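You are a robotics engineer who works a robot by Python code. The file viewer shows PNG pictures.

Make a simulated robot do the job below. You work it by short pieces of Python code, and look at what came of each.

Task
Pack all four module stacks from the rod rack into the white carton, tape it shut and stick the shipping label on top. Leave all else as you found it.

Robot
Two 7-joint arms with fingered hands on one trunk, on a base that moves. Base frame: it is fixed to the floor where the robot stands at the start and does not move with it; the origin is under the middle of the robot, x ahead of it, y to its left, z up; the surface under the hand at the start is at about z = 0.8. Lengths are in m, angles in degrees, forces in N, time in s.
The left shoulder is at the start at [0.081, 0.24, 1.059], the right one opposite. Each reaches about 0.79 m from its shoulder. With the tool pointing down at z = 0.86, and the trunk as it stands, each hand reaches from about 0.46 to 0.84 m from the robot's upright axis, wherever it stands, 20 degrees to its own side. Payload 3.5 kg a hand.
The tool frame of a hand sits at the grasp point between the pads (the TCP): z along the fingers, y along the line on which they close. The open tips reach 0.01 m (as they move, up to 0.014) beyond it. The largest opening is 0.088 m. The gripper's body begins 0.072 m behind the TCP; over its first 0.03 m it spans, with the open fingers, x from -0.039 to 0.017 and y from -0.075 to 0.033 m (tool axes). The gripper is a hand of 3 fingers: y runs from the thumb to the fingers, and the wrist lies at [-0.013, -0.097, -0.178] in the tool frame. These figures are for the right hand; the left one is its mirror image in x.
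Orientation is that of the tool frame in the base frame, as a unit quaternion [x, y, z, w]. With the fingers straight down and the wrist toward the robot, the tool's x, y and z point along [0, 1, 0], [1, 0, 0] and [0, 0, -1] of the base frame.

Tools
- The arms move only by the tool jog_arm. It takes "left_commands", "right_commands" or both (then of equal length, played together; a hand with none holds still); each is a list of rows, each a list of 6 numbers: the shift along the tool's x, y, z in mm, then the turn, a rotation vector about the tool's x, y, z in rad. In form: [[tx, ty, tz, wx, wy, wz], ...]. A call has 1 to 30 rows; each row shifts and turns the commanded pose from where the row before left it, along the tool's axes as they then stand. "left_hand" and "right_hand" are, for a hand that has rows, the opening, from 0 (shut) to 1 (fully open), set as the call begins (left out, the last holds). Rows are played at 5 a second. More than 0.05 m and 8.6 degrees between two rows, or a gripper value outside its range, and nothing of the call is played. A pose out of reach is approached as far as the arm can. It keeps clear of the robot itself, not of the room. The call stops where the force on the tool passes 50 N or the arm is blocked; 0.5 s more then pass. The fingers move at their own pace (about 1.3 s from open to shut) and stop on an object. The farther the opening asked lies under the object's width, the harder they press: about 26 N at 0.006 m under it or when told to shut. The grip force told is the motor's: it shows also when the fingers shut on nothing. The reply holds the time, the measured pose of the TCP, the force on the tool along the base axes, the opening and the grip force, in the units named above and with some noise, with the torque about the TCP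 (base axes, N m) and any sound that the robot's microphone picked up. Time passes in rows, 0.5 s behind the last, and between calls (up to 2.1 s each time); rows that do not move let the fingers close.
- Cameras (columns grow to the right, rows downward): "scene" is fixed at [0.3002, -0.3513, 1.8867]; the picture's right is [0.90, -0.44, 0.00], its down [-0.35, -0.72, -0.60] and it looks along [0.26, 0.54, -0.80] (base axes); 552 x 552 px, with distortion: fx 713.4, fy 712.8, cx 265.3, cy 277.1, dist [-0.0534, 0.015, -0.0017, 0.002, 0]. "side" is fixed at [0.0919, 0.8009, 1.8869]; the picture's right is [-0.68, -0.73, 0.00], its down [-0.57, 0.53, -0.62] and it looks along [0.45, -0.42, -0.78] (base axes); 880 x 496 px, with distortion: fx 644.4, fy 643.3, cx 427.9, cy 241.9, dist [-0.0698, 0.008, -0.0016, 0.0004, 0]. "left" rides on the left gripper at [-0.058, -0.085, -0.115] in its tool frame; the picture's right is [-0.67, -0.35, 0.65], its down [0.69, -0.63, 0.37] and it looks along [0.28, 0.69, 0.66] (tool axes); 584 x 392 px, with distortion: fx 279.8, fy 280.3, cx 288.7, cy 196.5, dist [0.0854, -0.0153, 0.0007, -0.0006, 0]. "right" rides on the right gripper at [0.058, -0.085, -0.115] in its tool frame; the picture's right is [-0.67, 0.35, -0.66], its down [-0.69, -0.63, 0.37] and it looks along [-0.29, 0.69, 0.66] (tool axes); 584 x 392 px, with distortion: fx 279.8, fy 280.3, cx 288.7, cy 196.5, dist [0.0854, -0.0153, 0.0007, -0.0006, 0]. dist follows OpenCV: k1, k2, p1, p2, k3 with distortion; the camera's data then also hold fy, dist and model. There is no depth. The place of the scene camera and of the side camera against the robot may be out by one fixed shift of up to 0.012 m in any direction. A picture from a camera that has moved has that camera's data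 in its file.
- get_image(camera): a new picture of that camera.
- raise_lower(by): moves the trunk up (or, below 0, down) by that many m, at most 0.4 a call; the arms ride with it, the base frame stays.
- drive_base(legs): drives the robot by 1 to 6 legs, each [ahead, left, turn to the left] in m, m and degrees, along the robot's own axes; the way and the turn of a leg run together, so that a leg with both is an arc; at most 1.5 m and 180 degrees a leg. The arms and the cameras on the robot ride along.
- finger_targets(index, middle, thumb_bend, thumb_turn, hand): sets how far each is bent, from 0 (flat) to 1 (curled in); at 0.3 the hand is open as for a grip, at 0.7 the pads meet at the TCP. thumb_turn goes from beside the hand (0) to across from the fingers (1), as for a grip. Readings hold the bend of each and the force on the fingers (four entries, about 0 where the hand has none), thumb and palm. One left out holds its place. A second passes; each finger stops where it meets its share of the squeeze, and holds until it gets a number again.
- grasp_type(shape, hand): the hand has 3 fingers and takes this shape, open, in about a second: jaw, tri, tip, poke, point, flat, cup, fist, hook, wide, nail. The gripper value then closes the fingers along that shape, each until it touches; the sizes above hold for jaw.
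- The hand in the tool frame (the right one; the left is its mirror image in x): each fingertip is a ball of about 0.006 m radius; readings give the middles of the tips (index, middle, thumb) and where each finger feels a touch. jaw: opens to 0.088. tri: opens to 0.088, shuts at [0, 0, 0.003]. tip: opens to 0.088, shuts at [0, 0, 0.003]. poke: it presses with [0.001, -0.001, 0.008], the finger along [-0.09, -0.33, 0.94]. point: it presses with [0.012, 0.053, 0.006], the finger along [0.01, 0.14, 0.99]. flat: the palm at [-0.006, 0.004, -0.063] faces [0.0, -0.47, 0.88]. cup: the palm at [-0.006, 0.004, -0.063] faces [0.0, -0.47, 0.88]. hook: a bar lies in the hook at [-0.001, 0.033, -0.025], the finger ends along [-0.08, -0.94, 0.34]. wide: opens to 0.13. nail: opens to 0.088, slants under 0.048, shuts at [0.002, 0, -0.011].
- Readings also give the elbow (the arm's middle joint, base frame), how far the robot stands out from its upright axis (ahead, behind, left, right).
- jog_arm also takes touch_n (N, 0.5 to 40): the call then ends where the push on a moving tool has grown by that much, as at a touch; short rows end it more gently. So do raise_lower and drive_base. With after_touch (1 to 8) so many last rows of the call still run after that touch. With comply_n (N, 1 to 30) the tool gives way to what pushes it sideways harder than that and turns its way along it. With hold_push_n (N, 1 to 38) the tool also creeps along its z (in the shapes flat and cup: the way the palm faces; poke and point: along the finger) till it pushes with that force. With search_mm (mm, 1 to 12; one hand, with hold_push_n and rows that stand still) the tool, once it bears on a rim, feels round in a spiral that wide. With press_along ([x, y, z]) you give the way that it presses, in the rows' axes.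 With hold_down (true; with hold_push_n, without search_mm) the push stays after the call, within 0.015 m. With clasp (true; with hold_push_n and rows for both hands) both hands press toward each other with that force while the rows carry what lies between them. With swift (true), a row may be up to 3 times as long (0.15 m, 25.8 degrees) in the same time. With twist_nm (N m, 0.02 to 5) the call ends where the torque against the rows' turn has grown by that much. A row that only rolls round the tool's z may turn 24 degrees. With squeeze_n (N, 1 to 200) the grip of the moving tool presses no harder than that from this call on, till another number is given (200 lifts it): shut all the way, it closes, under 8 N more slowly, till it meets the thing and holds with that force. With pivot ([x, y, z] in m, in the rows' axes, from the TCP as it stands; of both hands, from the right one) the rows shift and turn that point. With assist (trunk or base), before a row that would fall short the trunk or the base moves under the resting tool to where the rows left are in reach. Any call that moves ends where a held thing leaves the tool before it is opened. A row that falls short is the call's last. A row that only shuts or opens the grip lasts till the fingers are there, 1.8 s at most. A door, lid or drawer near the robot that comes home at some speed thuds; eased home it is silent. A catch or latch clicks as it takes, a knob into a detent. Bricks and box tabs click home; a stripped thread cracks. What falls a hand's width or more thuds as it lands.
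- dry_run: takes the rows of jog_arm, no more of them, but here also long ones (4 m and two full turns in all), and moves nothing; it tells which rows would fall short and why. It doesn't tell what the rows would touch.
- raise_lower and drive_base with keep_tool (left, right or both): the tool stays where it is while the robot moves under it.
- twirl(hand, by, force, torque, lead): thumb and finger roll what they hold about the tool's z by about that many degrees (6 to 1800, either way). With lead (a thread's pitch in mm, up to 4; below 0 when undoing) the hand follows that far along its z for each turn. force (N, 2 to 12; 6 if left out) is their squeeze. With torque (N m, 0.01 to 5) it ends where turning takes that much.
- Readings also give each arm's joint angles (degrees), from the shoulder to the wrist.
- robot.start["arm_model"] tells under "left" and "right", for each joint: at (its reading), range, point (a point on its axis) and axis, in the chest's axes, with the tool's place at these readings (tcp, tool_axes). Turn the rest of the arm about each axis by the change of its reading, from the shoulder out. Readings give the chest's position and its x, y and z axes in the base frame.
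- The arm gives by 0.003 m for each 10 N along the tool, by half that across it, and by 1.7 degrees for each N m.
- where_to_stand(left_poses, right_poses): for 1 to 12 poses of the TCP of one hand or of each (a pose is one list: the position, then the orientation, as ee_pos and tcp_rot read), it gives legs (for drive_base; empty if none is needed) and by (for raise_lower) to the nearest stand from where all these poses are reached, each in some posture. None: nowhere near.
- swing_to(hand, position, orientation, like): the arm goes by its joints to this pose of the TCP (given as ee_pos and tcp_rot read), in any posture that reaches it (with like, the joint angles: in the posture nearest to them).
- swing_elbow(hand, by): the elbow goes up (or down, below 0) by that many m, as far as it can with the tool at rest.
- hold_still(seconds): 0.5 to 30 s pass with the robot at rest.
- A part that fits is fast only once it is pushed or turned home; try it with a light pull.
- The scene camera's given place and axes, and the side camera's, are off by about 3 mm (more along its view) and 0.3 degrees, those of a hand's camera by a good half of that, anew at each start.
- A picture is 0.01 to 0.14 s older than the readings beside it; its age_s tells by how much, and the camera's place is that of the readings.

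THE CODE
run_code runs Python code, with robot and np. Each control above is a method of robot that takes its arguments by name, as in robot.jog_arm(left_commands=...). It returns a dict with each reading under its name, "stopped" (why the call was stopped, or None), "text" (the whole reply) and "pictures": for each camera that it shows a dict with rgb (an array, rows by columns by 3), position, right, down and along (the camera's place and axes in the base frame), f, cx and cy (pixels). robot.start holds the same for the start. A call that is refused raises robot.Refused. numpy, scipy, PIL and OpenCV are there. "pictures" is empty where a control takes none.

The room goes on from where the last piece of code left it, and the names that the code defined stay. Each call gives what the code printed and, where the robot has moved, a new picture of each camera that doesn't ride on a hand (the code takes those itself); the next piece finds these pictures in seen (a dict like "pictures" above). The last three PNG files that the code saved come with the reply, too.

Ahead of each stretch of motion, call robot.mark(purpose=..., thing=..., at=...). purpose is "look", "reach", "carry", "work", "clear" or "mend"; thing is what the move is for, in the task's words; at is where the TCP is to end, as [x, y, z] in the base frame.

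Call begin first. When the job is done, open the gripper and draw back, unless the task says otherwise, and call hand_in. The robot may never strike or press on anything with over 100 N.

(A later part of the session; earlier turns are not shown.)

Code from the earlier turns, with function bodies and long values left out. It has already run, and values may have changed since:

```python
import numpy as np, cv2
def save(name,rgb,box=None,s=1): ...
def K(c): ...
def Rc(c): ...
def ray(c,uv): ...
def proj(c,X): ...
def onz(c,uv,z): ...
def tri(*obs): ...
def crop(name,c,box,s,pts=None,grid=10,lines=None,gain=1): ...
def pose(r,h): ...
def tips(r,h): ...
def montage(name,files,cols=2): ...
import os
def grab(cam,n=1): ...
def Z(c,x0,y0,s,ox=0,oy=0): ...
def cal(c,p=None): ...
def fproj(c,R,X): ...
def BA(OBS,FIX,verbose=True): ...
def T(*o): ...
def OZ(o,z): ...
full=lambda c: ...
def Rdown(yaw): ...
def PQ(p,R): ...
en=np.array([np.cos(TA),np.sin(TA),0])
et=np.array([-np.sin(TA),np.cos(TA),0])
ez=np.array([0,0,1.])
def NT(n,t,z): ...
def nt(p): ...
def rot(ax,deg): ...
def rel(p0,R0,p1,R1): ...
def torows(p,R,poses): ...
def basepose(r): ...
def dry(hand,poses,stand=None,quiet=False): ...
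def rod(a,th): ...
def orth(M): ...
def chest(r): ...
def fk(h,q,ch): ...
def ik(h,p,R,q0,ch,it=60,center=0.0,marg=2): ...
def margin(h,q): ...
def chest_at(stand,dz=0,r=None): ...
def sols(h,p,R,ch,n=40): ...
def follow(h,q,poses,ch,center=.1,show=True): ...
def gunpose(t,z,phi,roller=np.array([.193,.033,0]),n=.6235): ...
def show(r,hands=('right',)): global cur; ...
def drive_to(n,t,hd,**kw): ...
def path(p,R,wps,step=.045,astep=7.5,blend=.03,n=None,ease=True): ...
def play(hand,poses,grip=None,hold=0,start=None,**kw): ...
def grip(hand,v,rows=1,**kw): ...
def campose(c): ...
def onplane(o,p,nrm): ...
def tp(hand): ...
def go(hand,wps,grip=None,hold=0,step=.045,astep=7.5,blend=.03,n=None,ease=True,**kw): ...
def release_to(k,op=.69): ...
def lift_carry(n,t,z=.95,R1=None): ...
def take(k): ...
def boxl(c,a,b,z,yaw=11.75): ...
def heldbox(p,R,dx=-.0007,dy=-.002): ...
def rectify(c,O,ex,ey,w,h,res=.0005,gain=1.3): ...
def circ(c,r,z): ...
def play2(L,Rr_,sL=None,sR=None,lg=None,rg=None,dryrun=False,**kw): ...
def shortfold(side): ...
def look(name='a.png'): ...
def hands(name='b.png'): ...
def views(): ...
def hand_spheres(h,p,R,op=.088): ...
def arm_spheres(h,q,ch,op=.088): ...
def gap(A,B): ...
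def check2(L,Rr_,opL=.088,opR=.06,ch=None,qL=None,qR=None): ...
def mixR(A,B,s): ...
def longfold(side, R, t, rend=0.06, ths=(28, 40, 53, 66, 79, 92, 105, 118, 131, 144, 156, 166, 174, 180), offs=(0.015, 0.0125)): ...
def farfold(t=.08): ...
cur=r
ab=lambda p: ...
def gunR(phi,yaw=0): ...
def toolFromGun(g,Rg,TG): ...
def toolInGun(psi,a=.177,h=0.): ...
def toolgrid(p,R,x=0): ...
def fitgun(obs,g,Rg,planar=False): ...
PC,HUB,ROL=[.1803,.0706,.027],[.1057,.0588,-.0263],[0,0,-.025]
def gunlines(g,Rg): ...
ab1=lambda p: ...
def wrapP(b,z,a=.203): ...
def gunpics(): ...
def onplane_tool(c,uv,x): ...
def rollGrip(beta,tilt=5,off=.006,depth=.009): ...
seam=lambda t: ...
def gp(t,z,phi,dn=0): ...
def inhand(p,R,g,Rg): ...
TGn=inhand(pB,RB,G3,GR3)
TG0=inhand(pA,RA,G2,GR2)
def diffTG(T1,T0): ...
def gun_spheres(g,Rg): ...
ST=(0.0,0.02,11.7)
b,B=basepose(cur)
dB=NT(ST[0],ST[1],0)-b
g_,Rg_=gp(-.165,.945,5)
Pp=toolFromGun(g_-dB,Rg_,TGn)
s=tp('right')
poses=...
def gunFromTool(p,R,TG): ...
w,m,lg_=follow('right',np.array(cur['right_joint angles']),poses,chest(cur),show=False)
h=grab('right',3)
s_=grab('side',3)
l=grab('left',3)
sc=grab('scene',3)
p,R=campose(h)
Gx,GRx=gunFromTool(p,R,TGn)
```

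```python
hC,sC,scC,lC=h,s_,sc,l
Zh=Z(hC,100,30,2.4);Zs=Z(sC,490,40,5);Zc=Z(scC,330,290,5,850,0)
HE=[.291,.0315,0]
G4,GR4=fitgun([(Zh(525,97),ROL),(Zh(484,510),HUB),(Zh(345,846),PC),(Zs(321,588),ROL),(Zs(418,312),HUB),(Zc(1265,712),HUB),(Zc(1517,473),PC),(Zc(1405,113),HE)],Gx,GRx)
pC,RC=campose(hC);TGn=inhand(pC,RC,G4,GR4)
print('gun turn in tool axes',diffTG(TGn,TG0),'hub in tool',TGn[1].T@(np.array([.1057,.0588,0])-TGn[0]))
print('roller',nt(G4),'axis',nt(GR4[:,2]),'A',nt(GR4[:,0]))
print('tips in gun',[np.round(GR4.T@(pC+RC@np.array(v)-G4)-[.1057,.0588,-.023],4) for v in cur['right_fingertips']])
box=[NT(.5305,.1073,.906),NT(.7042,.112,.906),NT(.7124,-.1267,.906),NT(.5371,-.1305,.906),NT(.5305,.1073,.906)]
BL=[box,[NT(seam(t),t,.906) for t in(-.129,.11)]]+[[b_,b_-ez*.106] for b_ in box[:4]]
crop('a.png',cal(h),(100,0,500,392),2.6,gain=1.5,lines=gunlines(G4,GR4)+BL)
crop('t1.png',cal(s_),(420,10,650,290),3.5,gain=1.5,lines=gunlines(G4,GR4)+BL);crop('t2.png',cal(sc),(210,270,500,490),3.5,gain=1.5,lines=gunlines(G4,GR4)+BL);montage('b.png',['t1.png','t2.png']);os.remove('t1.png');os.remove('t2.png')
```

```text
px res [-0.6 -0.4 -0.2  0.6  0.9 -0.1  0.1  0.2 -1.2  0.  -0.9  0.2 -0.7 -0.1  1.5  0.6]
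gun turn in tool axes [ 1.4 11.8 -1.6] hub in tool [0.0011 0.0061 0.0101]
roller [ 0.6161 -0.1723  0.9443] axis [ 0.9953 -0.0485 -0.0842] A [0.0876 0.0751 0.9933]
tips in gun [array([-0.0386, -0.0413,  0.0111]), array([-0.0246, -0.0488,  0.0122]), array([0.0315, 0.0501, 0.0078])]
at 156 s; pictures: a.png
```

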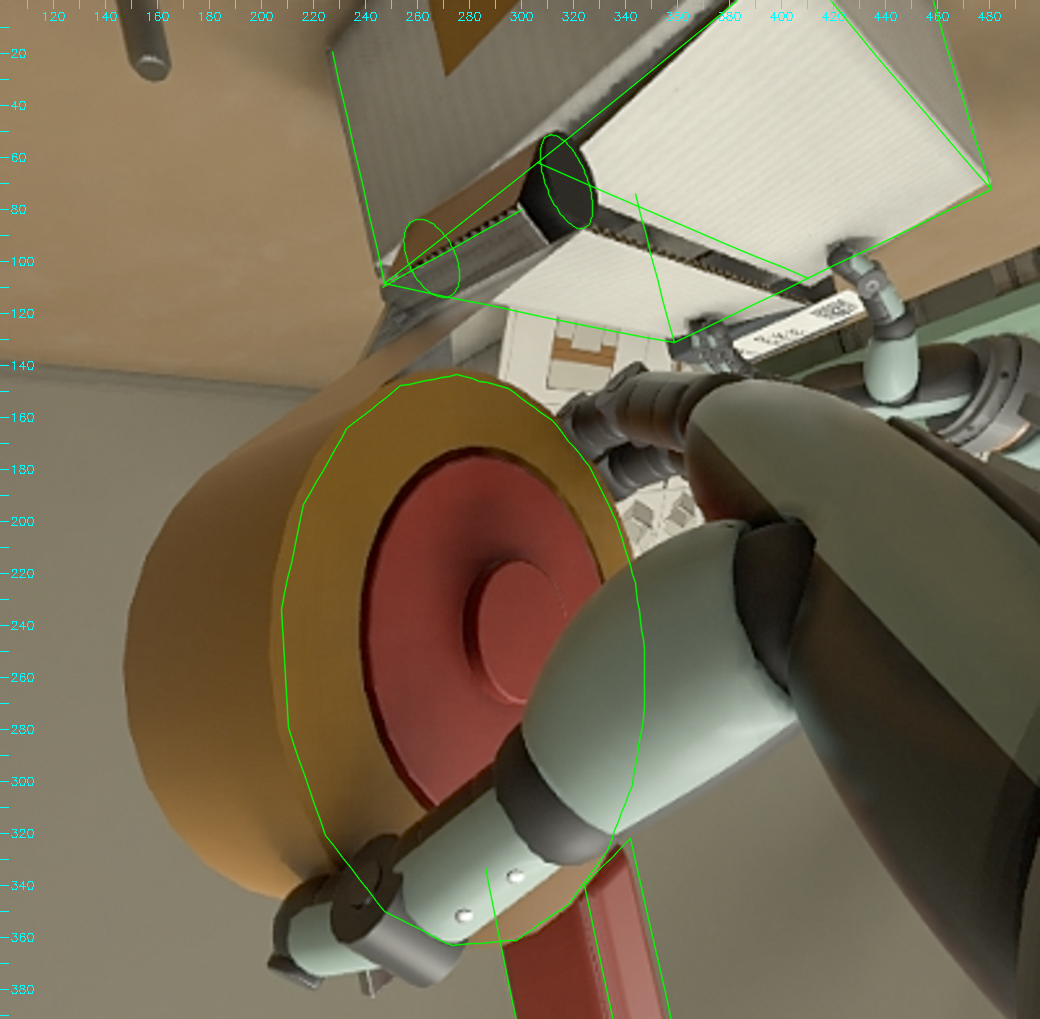

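```python
def fingers_sph(p,R):
    S=[]
    for x in (.006,-.009):
        for y,z in [(.061,-.005),(.067,-.02),(.064,-.033),(.06,-.046),(.043,-.057),(.025,-.068)]: S.append([*(p+R@[x,y,z]),.008])
    return np.array(S)
def boxgap(S):
    c=NT(.6210,-.0095,.853);Rk=rot(ez,11.7+1.7);d=np.abs((S[:,:3]-c)@Rk)-[.088,.1205,.053]
    return round(float((np.linalg.norm(np.maximum(d,0),axis=1)+np.minimum(d.max(1),0)-S[:,3]).min()),4)
rods=np.array([[*NT(n_,t_,z_),.004] for n_,t_ in[(.614,-.246),(.651,-.244),(.506,-.298),(.541,-.295)] for z_ in(.9,.89,.88,.86)])
for x in [(-.153,.856,2),(-.143,.856,2),(-.143,.856,5),(-.143,.85,0)]:
    P=toolFromGun(*gp(*x),TGn);print(x,'fingers-box',boxgap(fingers_sph(*P)),'hand-box',boxgap(hand_spheres('right',*P,.11)),'gun-rods',gap(gun_spheres(*gp(*x)),rods),'hand-rods',gap(hand_spheres('right',*P,.11),rods))
sR=tp('right');sL=tp('left')
P1=toolFromGun(*gp(-.163,.90,2),TGn);P2=toolFromGun(*gp(-.153,.856,2),TGn)
PR=path(*sR,[P1,P2],step=.025,blend=.02)
PL=path(*sL,[(NT(.6205,.073,.9163),sL[1])],n=len(PR))
robot.mark(purpose='work',thing='tape gun: start the tape on the carton end wall',at=[float(x) for x in P2[0]])
r=play2(PL,PR,sL,sR)
def gview(hbox=(130,0,500,392),hs=2.6,extra=[]):
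    global h,s_,sc,l,Gx,GRx,Zh,Zs,Zc
    h=grab('right',2);s_=grab('side',2);sc=grab('scene',2);l=grab('left',2)
    Gx,GRx=gunFromTool(*campose(h),TGn);print('model roller',nt(Gx),'axis',nt(GRx[:,2]).round(3),'phi',np.degrees(np.arctan2(GRx[:,0]@et,GRx[2,0])).round(1))
    crop('a.png',cal(h),hbox,hs,gain=1.5,lines=gunlines(Gx,GRx)[:3]+gunlines(Gx,GRx)[-1:]+extra)
    crop('t1.png',cal(s_),(410,60,640,310),3.6,gain=1.3);crop('t2.png',cal(sc),(200,240,480,490),3.6,gain=1.3);montage('b.png',['t1.png','t2.png']);os.remove('t1.png');os.remove('t2.png')
    Zh=Z(h,hbox[0],hbox[1],hs);Zs=Z(s_,410,60,3.6);Zc=Z(sc,200,240,3.6,828,0)
gview(extra=BL)
```

```text
(-0.153, 0.856, 2) fingers-box 0.0267 hand-box 0.0324 gun-rods (0.014, 7, 0) hand-rods (0.031, 14, 8)
(-0.143, 0.856, 2) fingers-box 0.0187 hand-box 0.0257 gun-rods (0.018, 7, 0) hand-rods (0.026, 14, 8)
(-0.143, 0.856, 5) fingers-box 0.0161 hand-box 0.0237 gun-rods (0.024, 7, 0) hand-rods (0.032, 14, 8)
(-0.143, 0.85, 0) fingers-box 0.0171 hand-box 0.0228 gun-rods (0.01, 7, 0) hand-rods (0.018, 14, 8)
t 158.0 stopped: None | base [-0.0068, 0.0217, 11.2]
left ntz [0.6214 0.0711 0.9207] z [ 0.04 -0.72 -0.7 ] y [ 1.   -0.    0.07] F [-0.9  1.1  9.4] M [-0.01 -0.08  0.  ] w 0.0543 g 4.5 ff [0.1, 5.3, 0.0, 0.0, 3.6, 0.0] q [ 76  57 -56 102  69 -45  96]
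right ntz [ 0.6131 -0.2147  0.9654] z [0.97 0.1  0.21] y [ 0.04  0.81 -0.58] F [ 0.2  0.2 -3.8] M [-0.04  0.05 -0.04] w 0.1113 g 25.6 ff [10.3, 9.7, 0.0, 0.0, 17.3, 0.0] q [ 49  81 -41 118  20 -15 -57]
  > left_touch: [-, [0.0075, 0.046, 0.0102], [0.0042, -0.0356, 0.0085]]
  > right_touch: [[0.0052, 0.0587, -0.0064], [-0.0071, 0.0574, -0.0017], [0.0001, -0.0496, -0.009]]
  > left joints allow a turn about the tool's z of: [20.0, -110.0]
  > right joints allow a turn about the tool's z of: [330.0, -250.0]
model roller [ 0.6247 -0.1524  0.8561] axis [0.999 0.032 0.003] phi 1.9
at 158 s; pictures: scene, side, a.png
```

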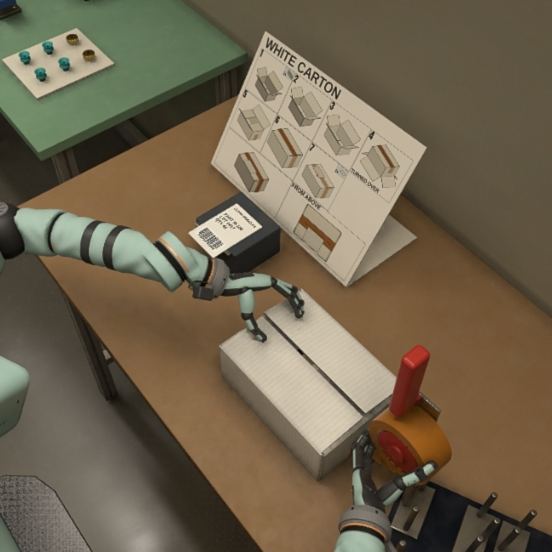

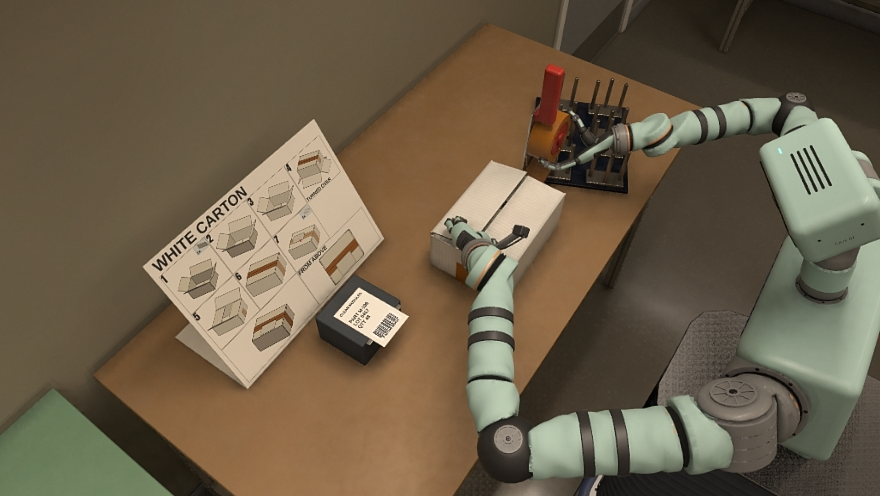

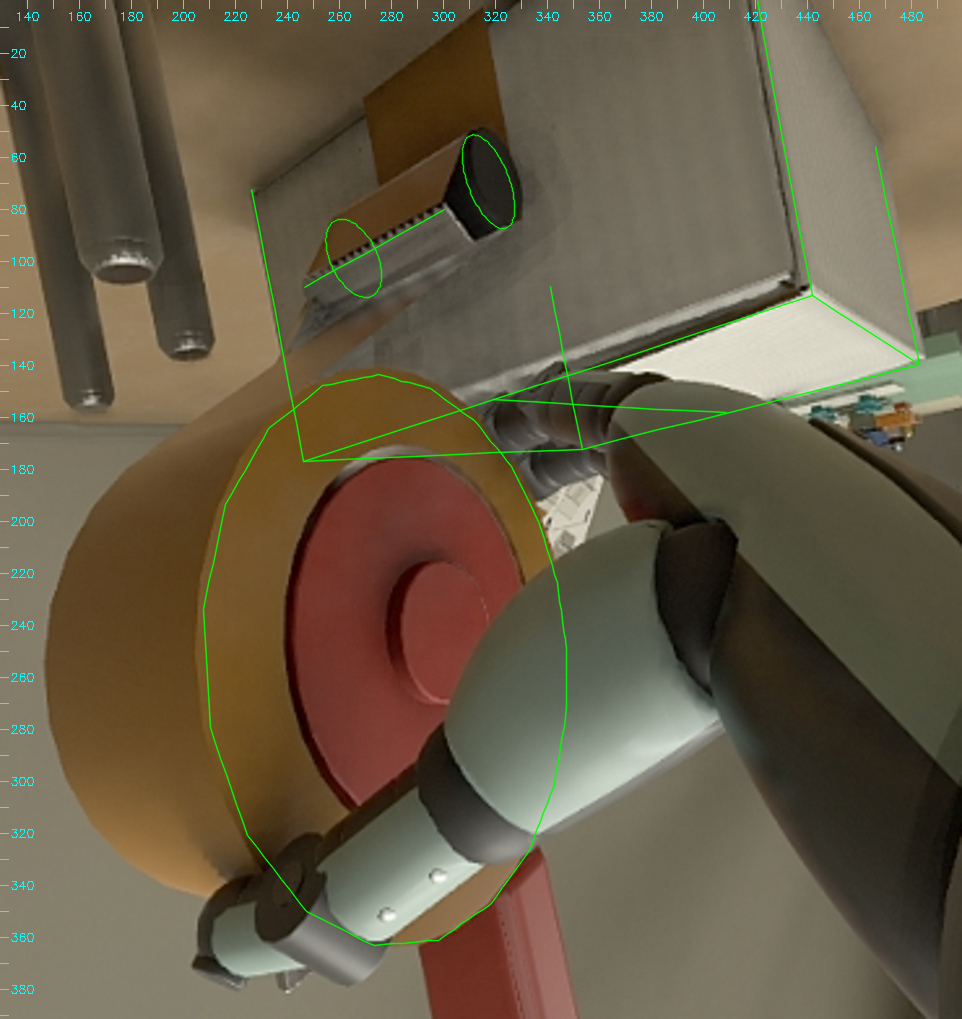

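```python
print(os.getcwd(),os.listdir('.'))
crop('c.png',cal(l),(200,100,584,392),3,gain=1.0,lines=BL)
crop('d.png',cal(sc),(200,270,420,490),4.5,gain=1.0,lines=BL)
print(nt(campose(l)[0]))
```

```text
/workdir/runs/start0 ['now.json', '.link', 'm2.png', '.new', 'a.png', '.mark', 'c.png', '.shown', 'printed.txt', 'pics', 'm.png', 'b.png']
[0.6235 0.0733 0.9213]
at 158 s; pictures: c.png, d.png
```

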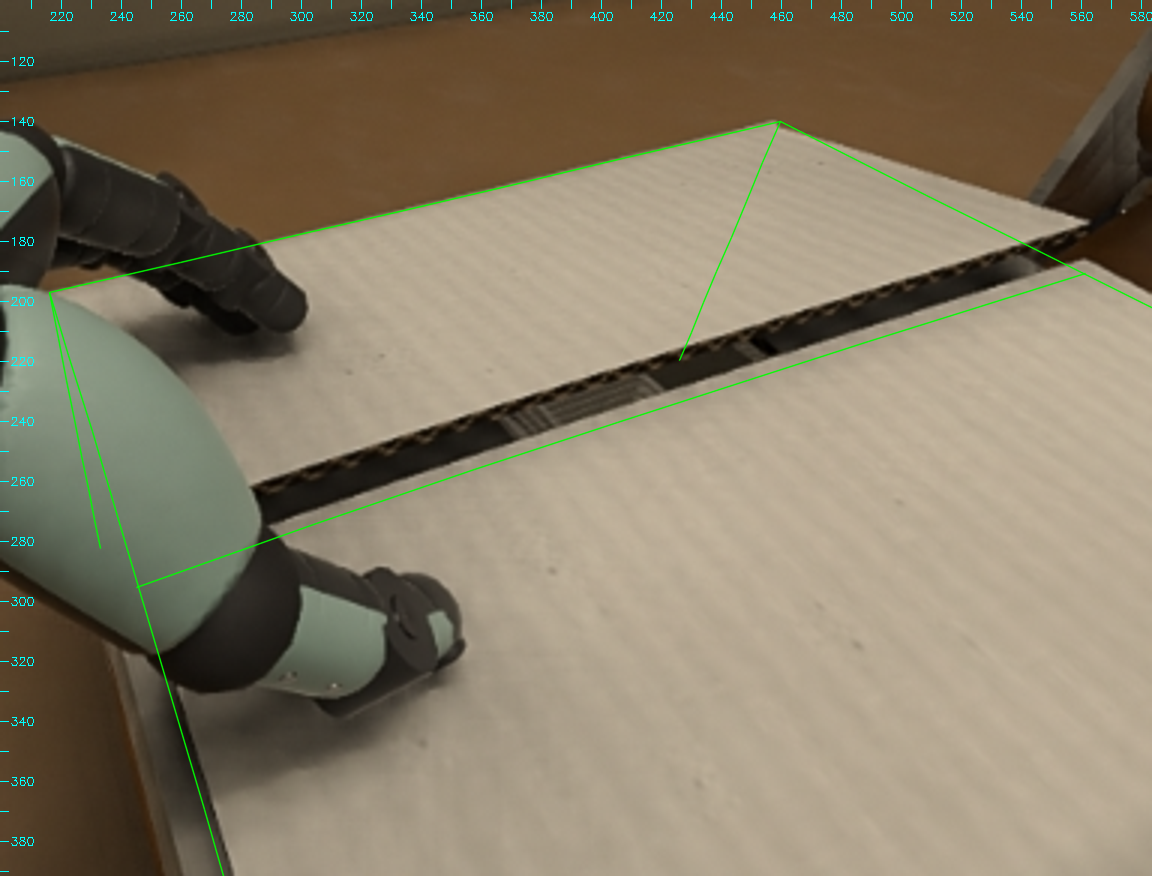

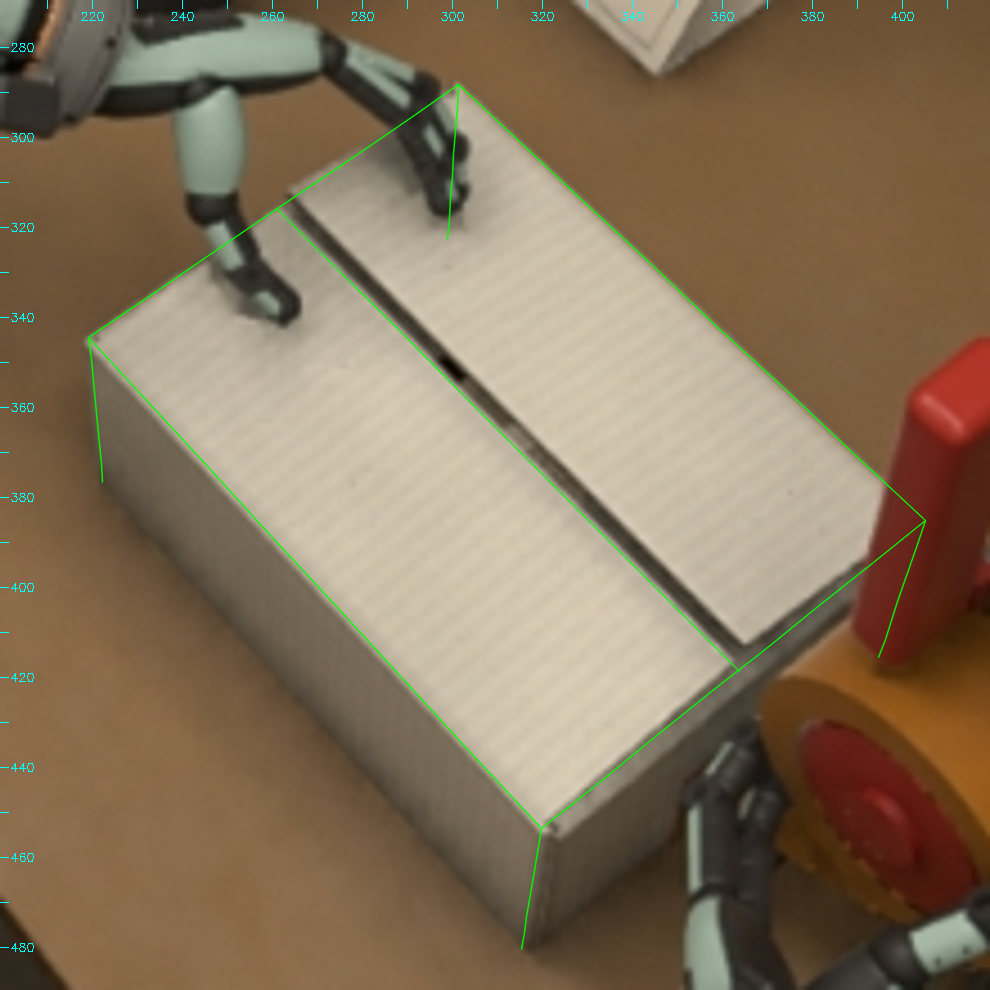

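```python
def gview(hbox=(130,0,500,392),hs=2.6,extra=[],lines=True):
    global h,s_,sc,l,Gx,GRx,Zh,Zs,Zc
    h=grab('right',2);s_=grab('side',2);sc=grab('scene',2);l=grab('left',2)
    Gx,GRx=gunFromTool(*campose(h),TGn);print('model roller',nt(Gx),'axis',nt(GRx[:,2]).round(3),'phi',np.degrees(np.arctan2(GRx[:,0]@et,GRx[2,0])).round(1))
    crop('a.png',cal(h),hbox,hs,gain=1.5,lines=(gunlines(Gx,GRx)[:3]+gunlines(Gx,GRx)[-1:] if lines else [])+extra)
    crop('b.png',cal(s_),(410,60,640,310),4,gain=1.2);crop('c.png',cal(sc),(200,240,480,490),4,gain=1.2)
    Zh=Z(h,hbox[0],hbox[1],hs);Zs=Z(s_,410,60,4);Zc=Z(sc,200,240,4)
sR=tp('right');sL=tp('left')
P2=toolFromGun(*gp(-.1405,.856,2,dn=.001),TGn)
PR=path(*sR,[P2],n=5)
PL=path(*sL,[(sL[0]-ez*.007-en*.001,rot(et,2.5)@sL[1])],n=5)
r=play2(PL+[PL[-1]]*2,PR+[PR[-1]]*2,sL,sR)
gview()
```

```text
t 159.9 stopped: None | base [-0.0068, 0.0216, 11.2]
left ntz [0.6189 0.0714 0.9136] z [ 0.02 -0.72 -0.7 ] y [1.   0.   0.02] F [-1.5  2.5 12.9] M [ 0.01 -0.13  0.16] w 0.0697 g 6.8 ff [0.0, 8.2, 0.0, 0.0, 5.2, 0.1] q [ 76  57 -56 101  72 -46  95]
right ntz [ 0.6145 -0.2014  0.9658] z [0.97 0.1  0.21] y [ 0.05  0.8  -0.6 ] F [ 0.3 -5.  -3.8] M [-0.61  0.03 -0.01] w 0.111 g 26.4 ff [10.3, 9.4, 0.1, 0.0, 19.5, 0.1] q [ 52  79 -43 119  22 -19 -57]
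  > left_mean force: [0.09, 2.08, 13.75]
  > left_touch: [-, [0.0055, 0.0473, 0.0099], [0.0039, -0.0536, 0.0052]]
  > right_mean force: [0.8, -4.14, -4.08]
  > right_touch: [[0.0073, 0.0583, -0.0063], [-0.0075, 0.057, -0.0018], [0.0002, -0.0488, -0.0091]]
  > left joints allow a turn about the tool's z of: [20.0, -110.0]
  > right joints allow a turn about the tool's z of: [220.0, -250.0]
  > heard: rip, snap, rip, snap, rip
model roller [ 0.6244 -0.1415  0.8551] axis [ 1.     0.026 -0.002] phi 2.9
at 160 s; pictures: scene, side, a.png, b.png, c.png
```

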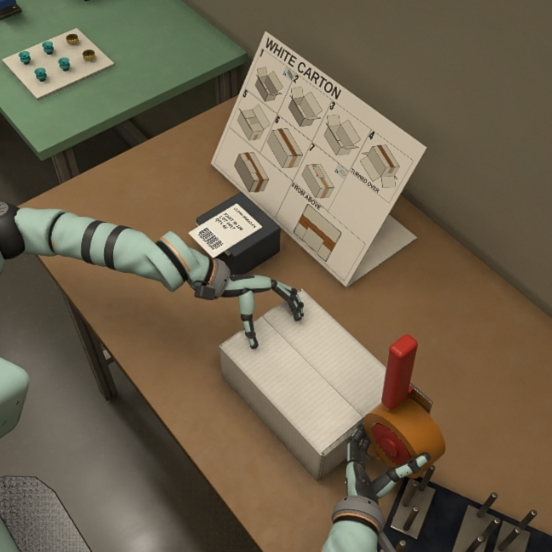

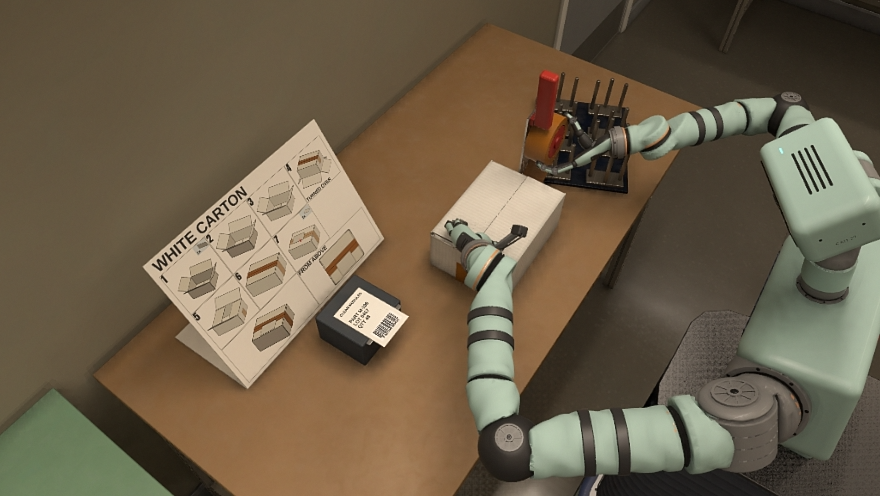

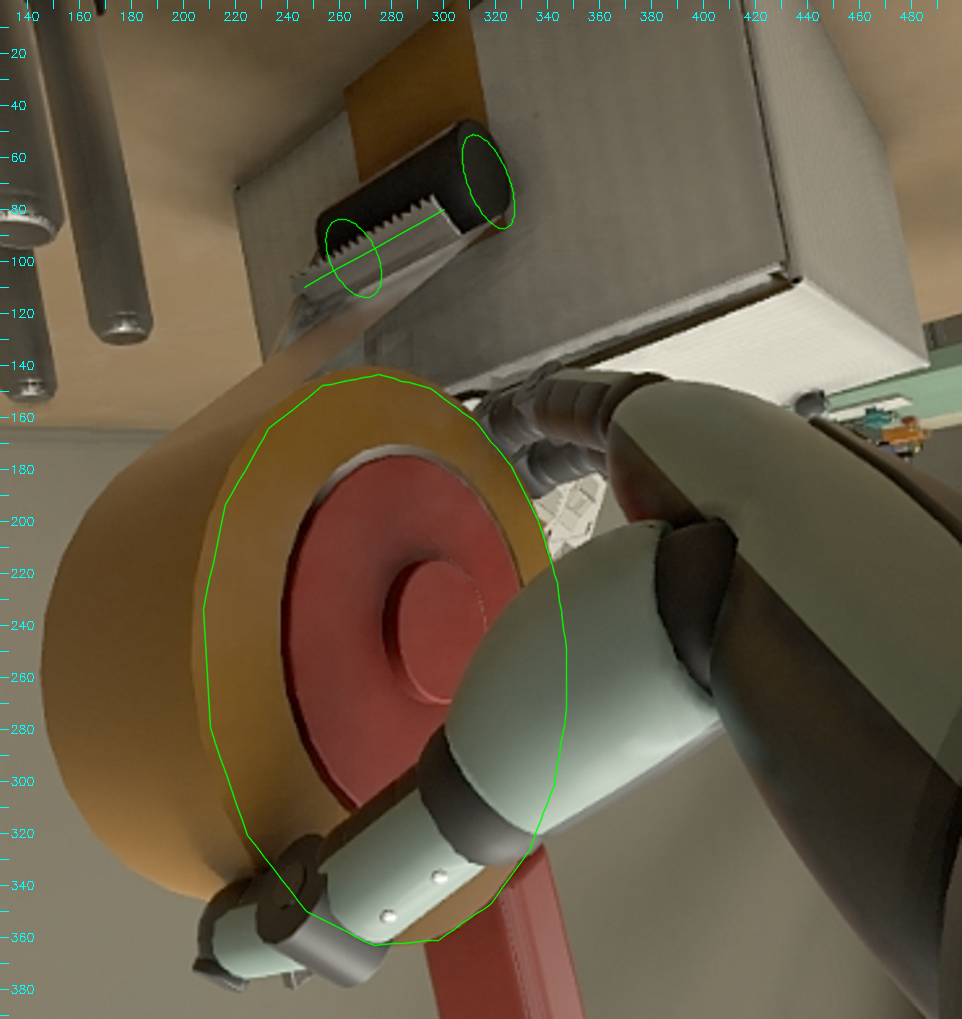

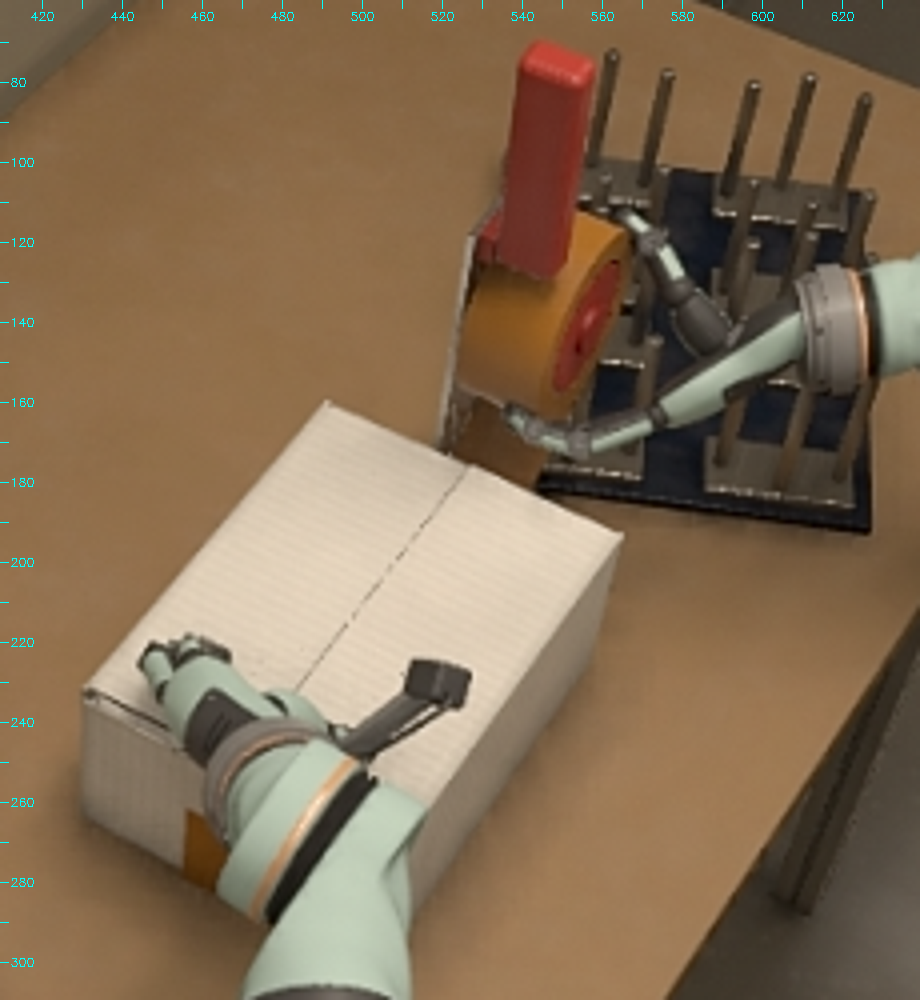

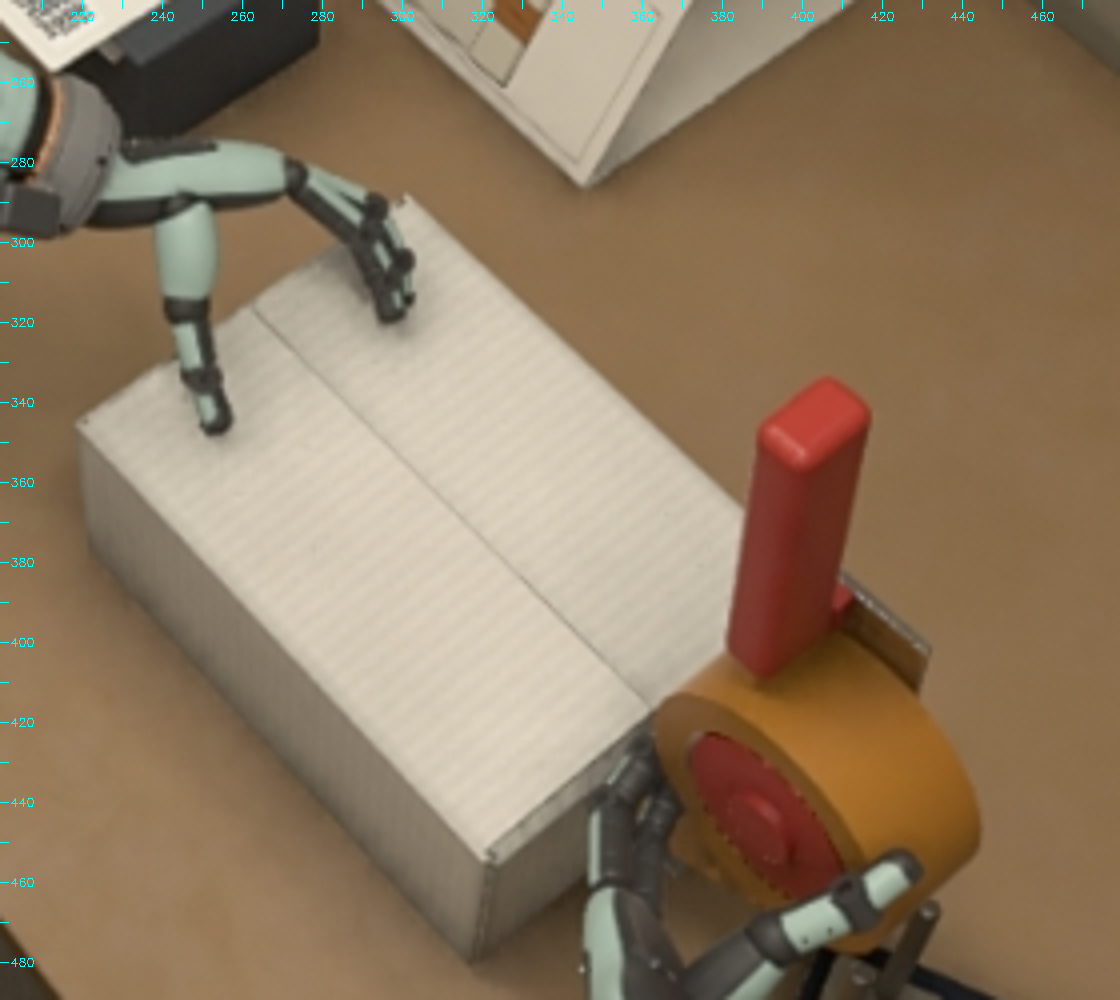

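```python
r=robot.get_image(camera='right');print(r['text'][-600:])
r=show(robot.hold_still(seconds=0.6),('right','left'))
h=grab('right',4)
crop('a.png',cal(h),(220,0,380,160),6.5,gain=1.8)
```

```text
taken
t 160.5 stopped: None | base [-0.0068, 0.0216, 11.2]
right ntz [ 0.6146 -0.2014  0.9659] z [0.97 0.1  0.21] y [ 0.05  0.8  -0.6 ] F [-0.2 -4.1 -4.1] M [-0.66  0.03 -0.04] w 0.1109 g 25.9 ff [10.3, 9.2, 0.0, 0.0, 19.5, 0.0] q [ 52  80 -44 119  22 -19 -57]
left ntz [0.619  0.0712 0.9139] z [ 0.02 -0.72 -0.7 ] y [1.   0.   0.02] F [-0.3  2.7 14.1] M [-0.01 -0.08  0.22] w 0.0697 g 6.3 ff [0.0, 8.1, 0.0, 0.1, 5.2, 0.1] q [ 76  57 -56 101  72 -46  95]
  > left_mean force: [-1.68, 1.81, 13.09]
  > left_touch: [-, [0.0068, 0.0466, 0.0097], [0.0037, -0.054, 0.006]]
  > right_mean force: [1.16, -4.96, -3.95]
  > right_touch: [[0.0067, 0.0578, -0.0074], [-0.0067, 0.0568, -0.0016], [0.0009, -0.0493, -0.0093]]
at 160 s; pictures: scene, side, a.png
```

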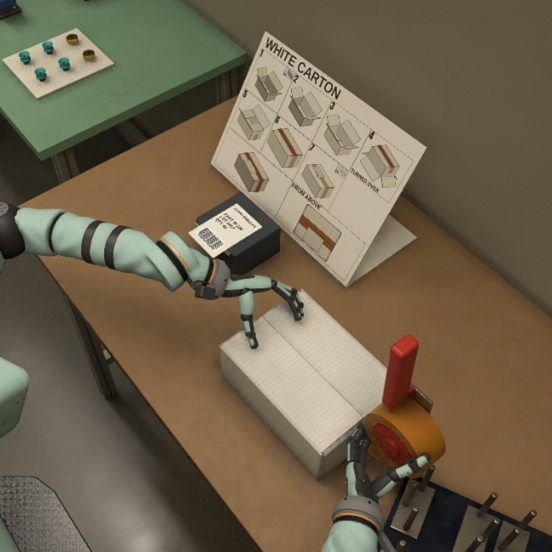

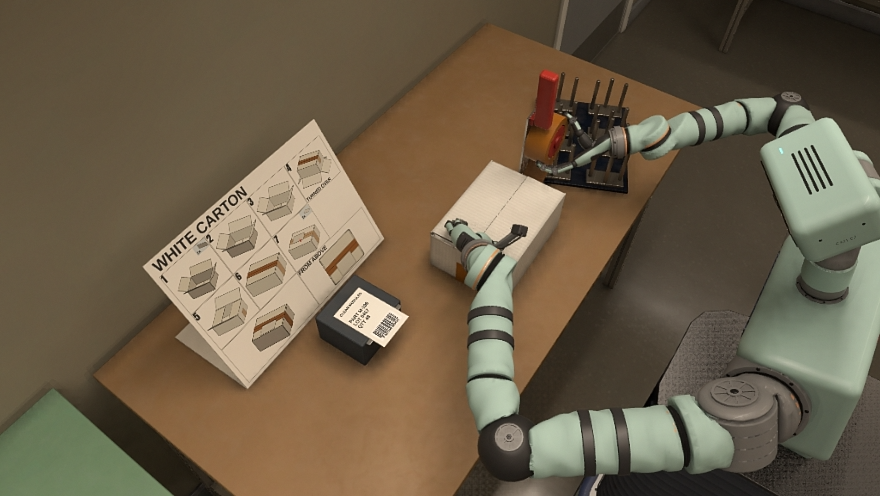

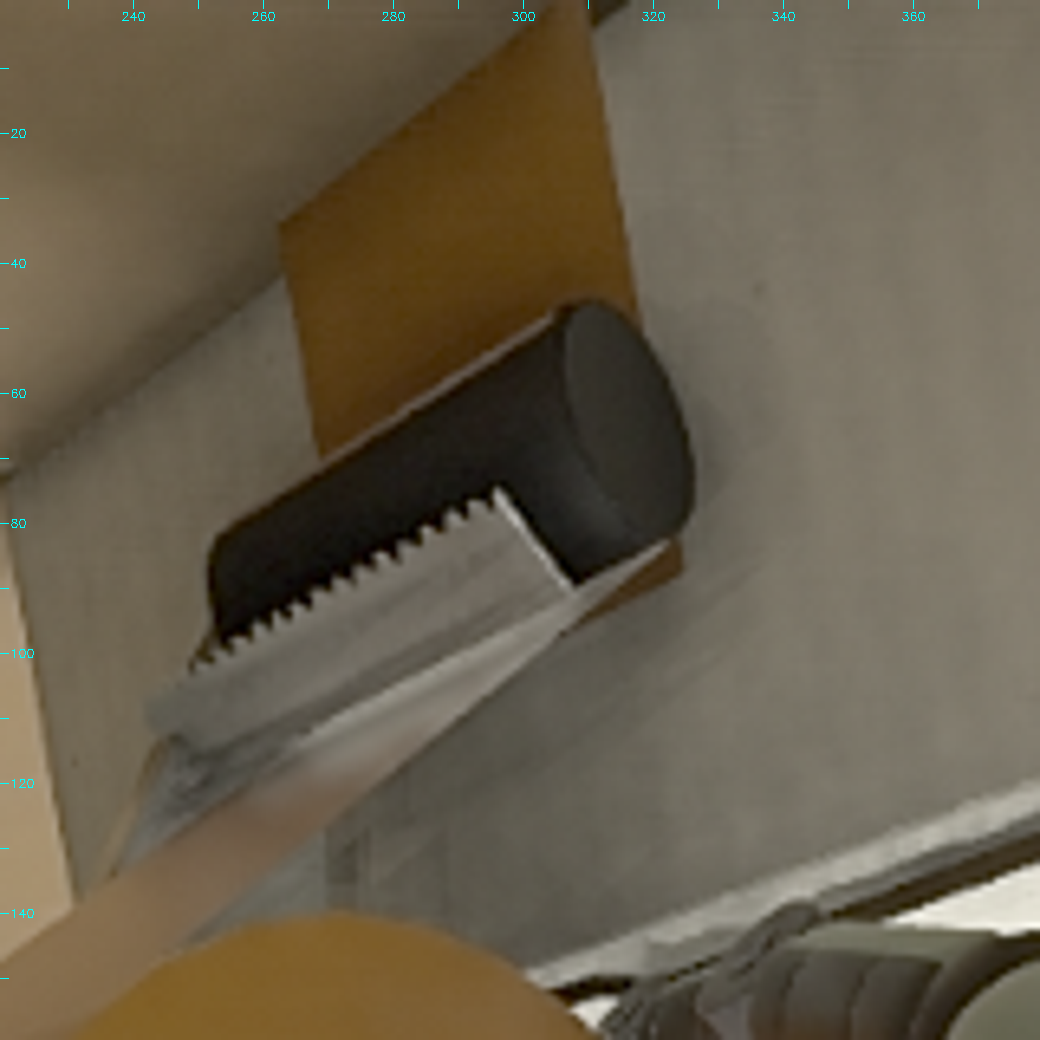

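```python
def TP_(t,z,phi,dn=.001): return toolFromGun(*gp(t,z,phi,dn),TGn)
pts=[(-.1407,.860,2),(-.141,.868,2.3),(-.141,.877,2.6),(-.141,.886,3),(-.141,.894,3.3),(-.1408,.900,3.6),(-.140,.9055,4),(-.1385,.910,4.5),(-.1355,.9135,5),(-.131,.915,5.5),(-.125,.915,6),(-.117,.9148,7),(-.107,.9146,8),(-.095,.9145,9.5),(-.083,.9145,11),(-.071,.9145,12.5),(-.063,.9145,13.5)]
PR=[TP_(*x) for x in pts]
robot.mark(purpose='work',thing='tape the carton shut',at=[float(x) for x in PR[-1][0]])
r=play('right',PR,start=P2,hold=0)
Pc=PR[-1]
show(r,('left',))
gview()
```

```text
t 164.2 stopped: stopped in row 17 (right hand): the held thing left the tool; the commanded pose is now the measured one | base [-0.0068, 0.0217, 11.2]
right ntz [ 0.6109 -0.1174  1.0322] z [0.97 0.13 0.19] y [ 0.05  0.7  -0.71] F [ 0.5 -0.6  0.8] M [ 0.02 -0.01  0.01] w 0.0761 g 0.0 ff [0.0, 0.0, 0.1, 0.0, 0.0, 0.1] q [ 78  75 -56 124  42 -44 -58]
  > left_touch: [-, [0.0071, 0.0454, 0.0114], [0.0064, -0.0506, 0.0072]]
  > right joints allow a turn about the tool's z of: [160.0, -160.0]
  > heard: rip, rip, snap
  > stopped in row 17 (right hand): the held thing left the tool; the commanded pose is now the measured one
t 164.2 stopped: stopped in row 17 (right hand): the held thing left the tool; the commanded pose is now the measured one | base [-0.0068, 0.0217, 11.2]
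left ntz [0.6204 0.0708 0.9164] z [ 0.02 -0.72 -0.7 ] y [ 1.   -0.    0.03] F [ 1.2 -0.9  4. ] M [ 0.03 -0.05  0.04] w 0.0666 g 1.9 ff [0.0, 2.1, 0.0, 0.0, 1.3, 0.0] q [ 76  57 -56 101  72 -46  95]
  > left_touch: [-, [0.0071, 0.0454, 0.0114], [0.0064, -0.0506, 0.0072]]
  > right joints allow a turn about the tool's z of: [160.0, -160.0]
  > heard: rip, rip, snap
  > stopped in row 17 (right hand): the held thing left the tool; the commanded pose is now the measured one
model roller [ 0.6218 -0.0764  0.9162] axis [ 1.     0.026 -0.001] phi 11.5
at 166 s; pictures: scene, side, a.png, b.png, c.png
```

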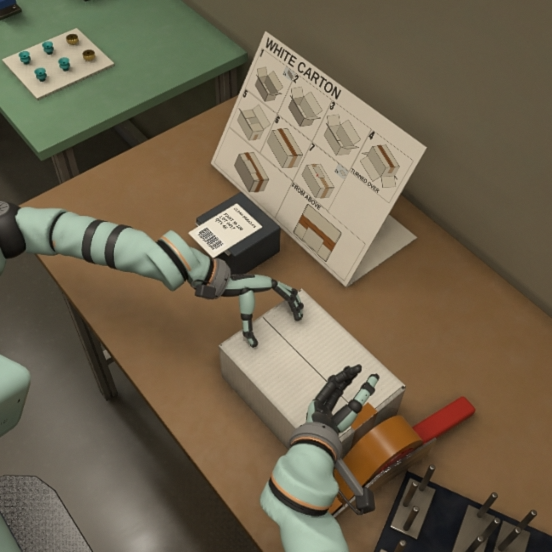

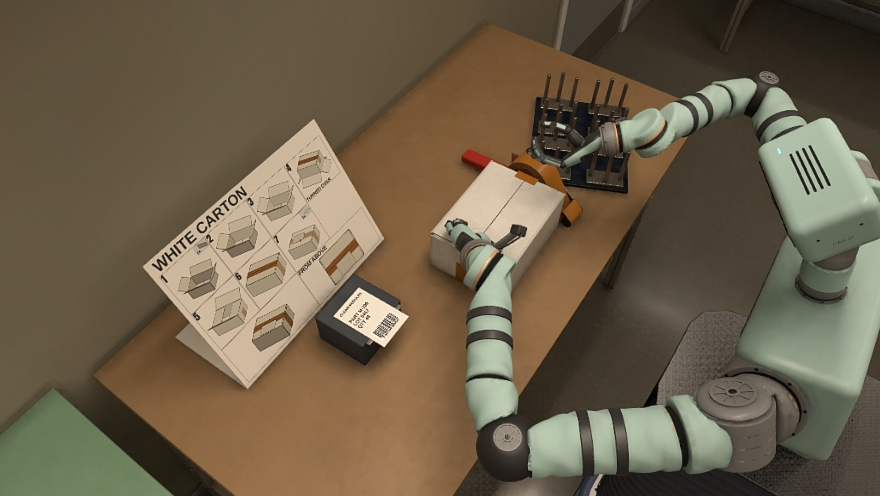

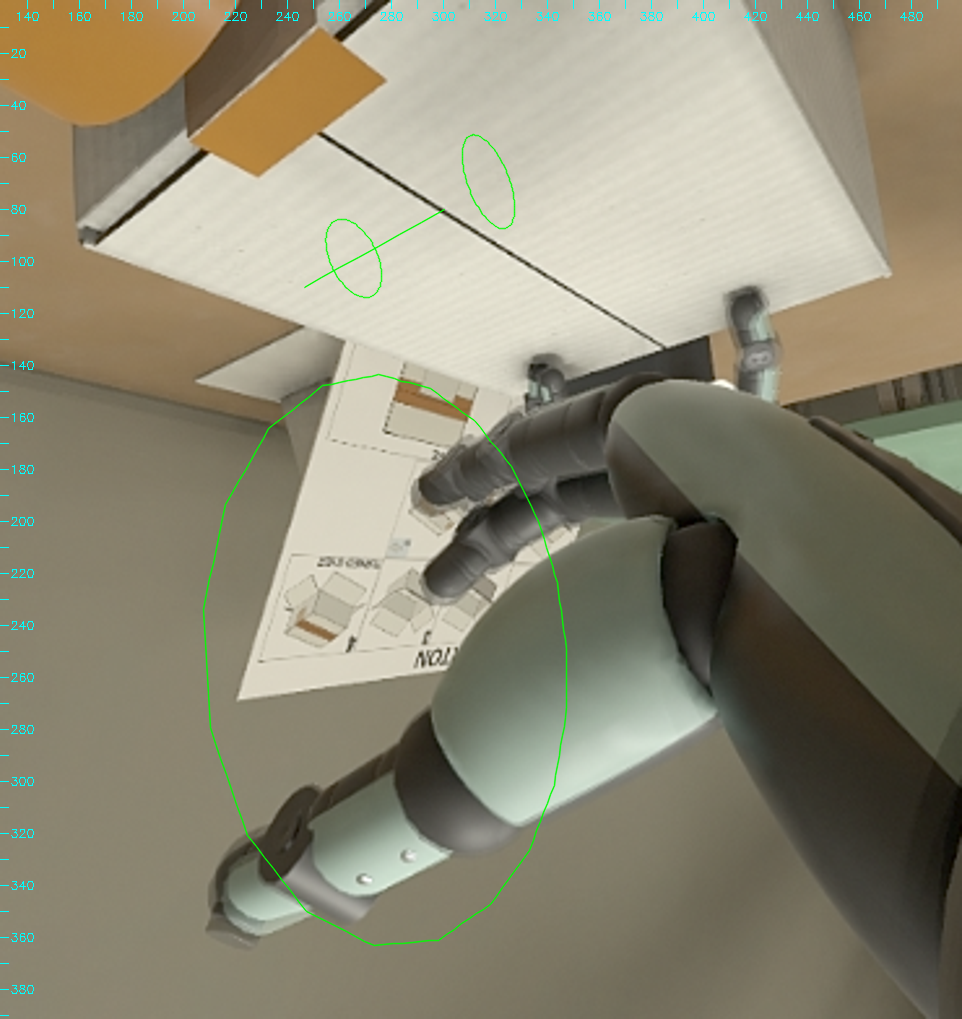

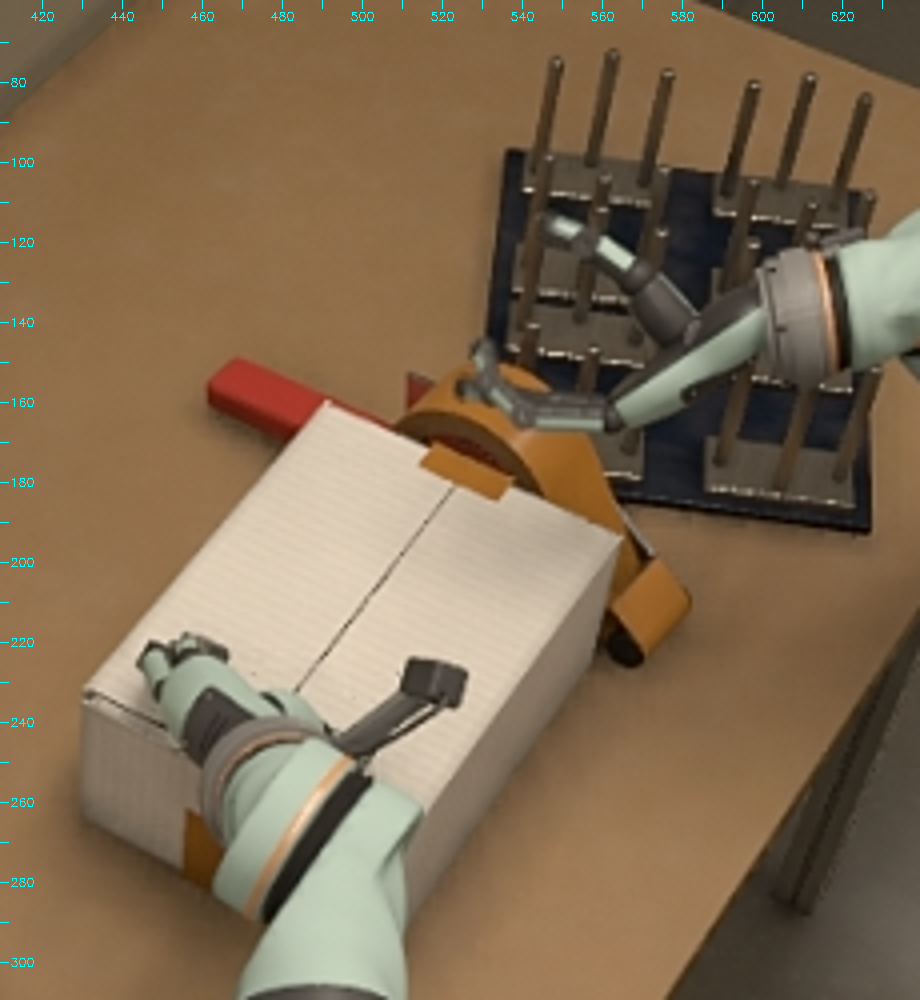

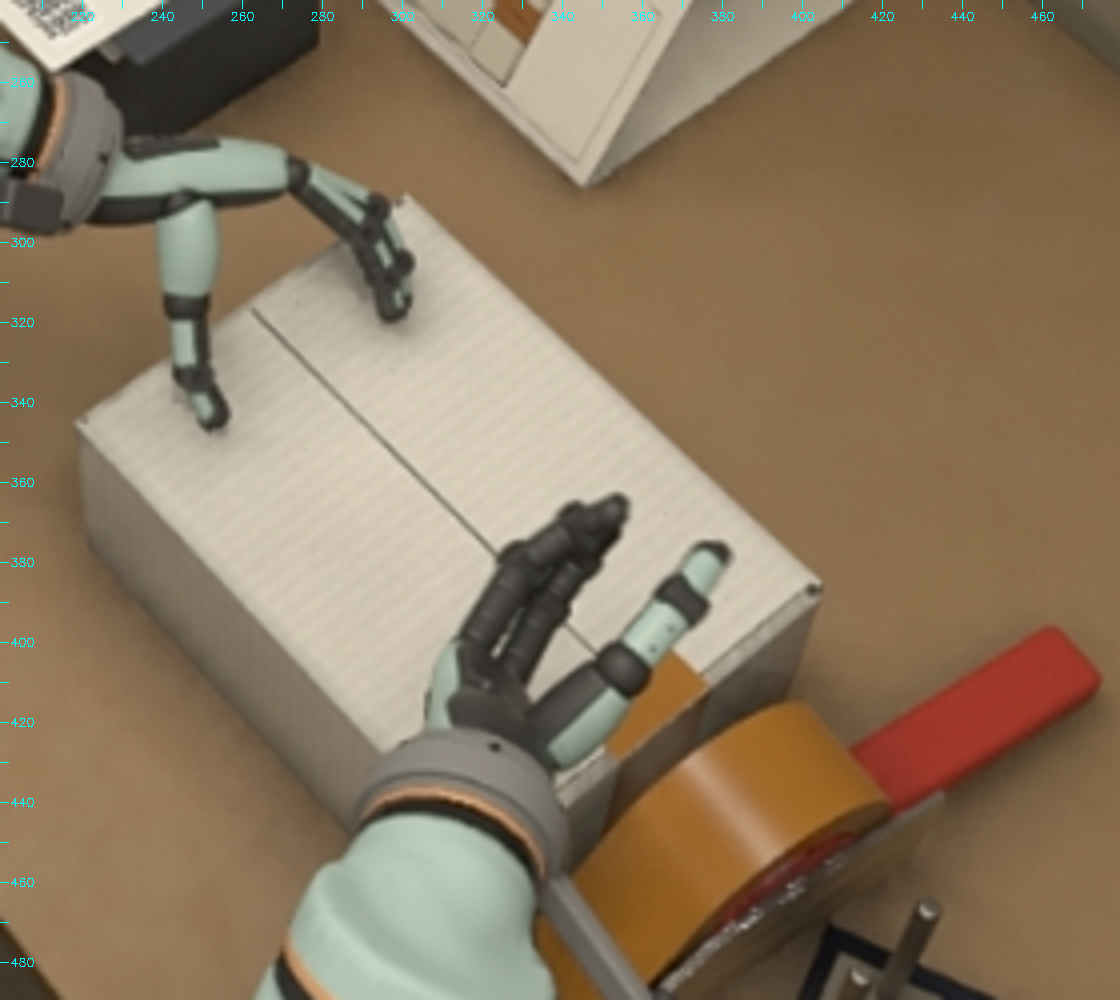

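```python
hD=grab('right',4);sD=grab('side',6);scD=grab('scene',6);lD=grab('left',4)
crop('a.png',cal(sD),(440,120,620,250),6,gain=1.4)
crop('b.png',cal(scD),(290,370,500,552),5.5,gain=1.4)
crop('c.png',cal(hD),(0,0,300,200),3.6,gain=1.4)
print(cur['right_shape'],cur['right_bend'],cur['right_fingertips'])
```

```text
wide [0.28, 0.43, 0.36, 0.98] [[0.0051, 0.054, 0.0003], [-0.0089, 0.036, 0.0029], [0.0002, -0.0458, 0.0022]]
at 167 s; pictures: a.png, b.png, c.png
```

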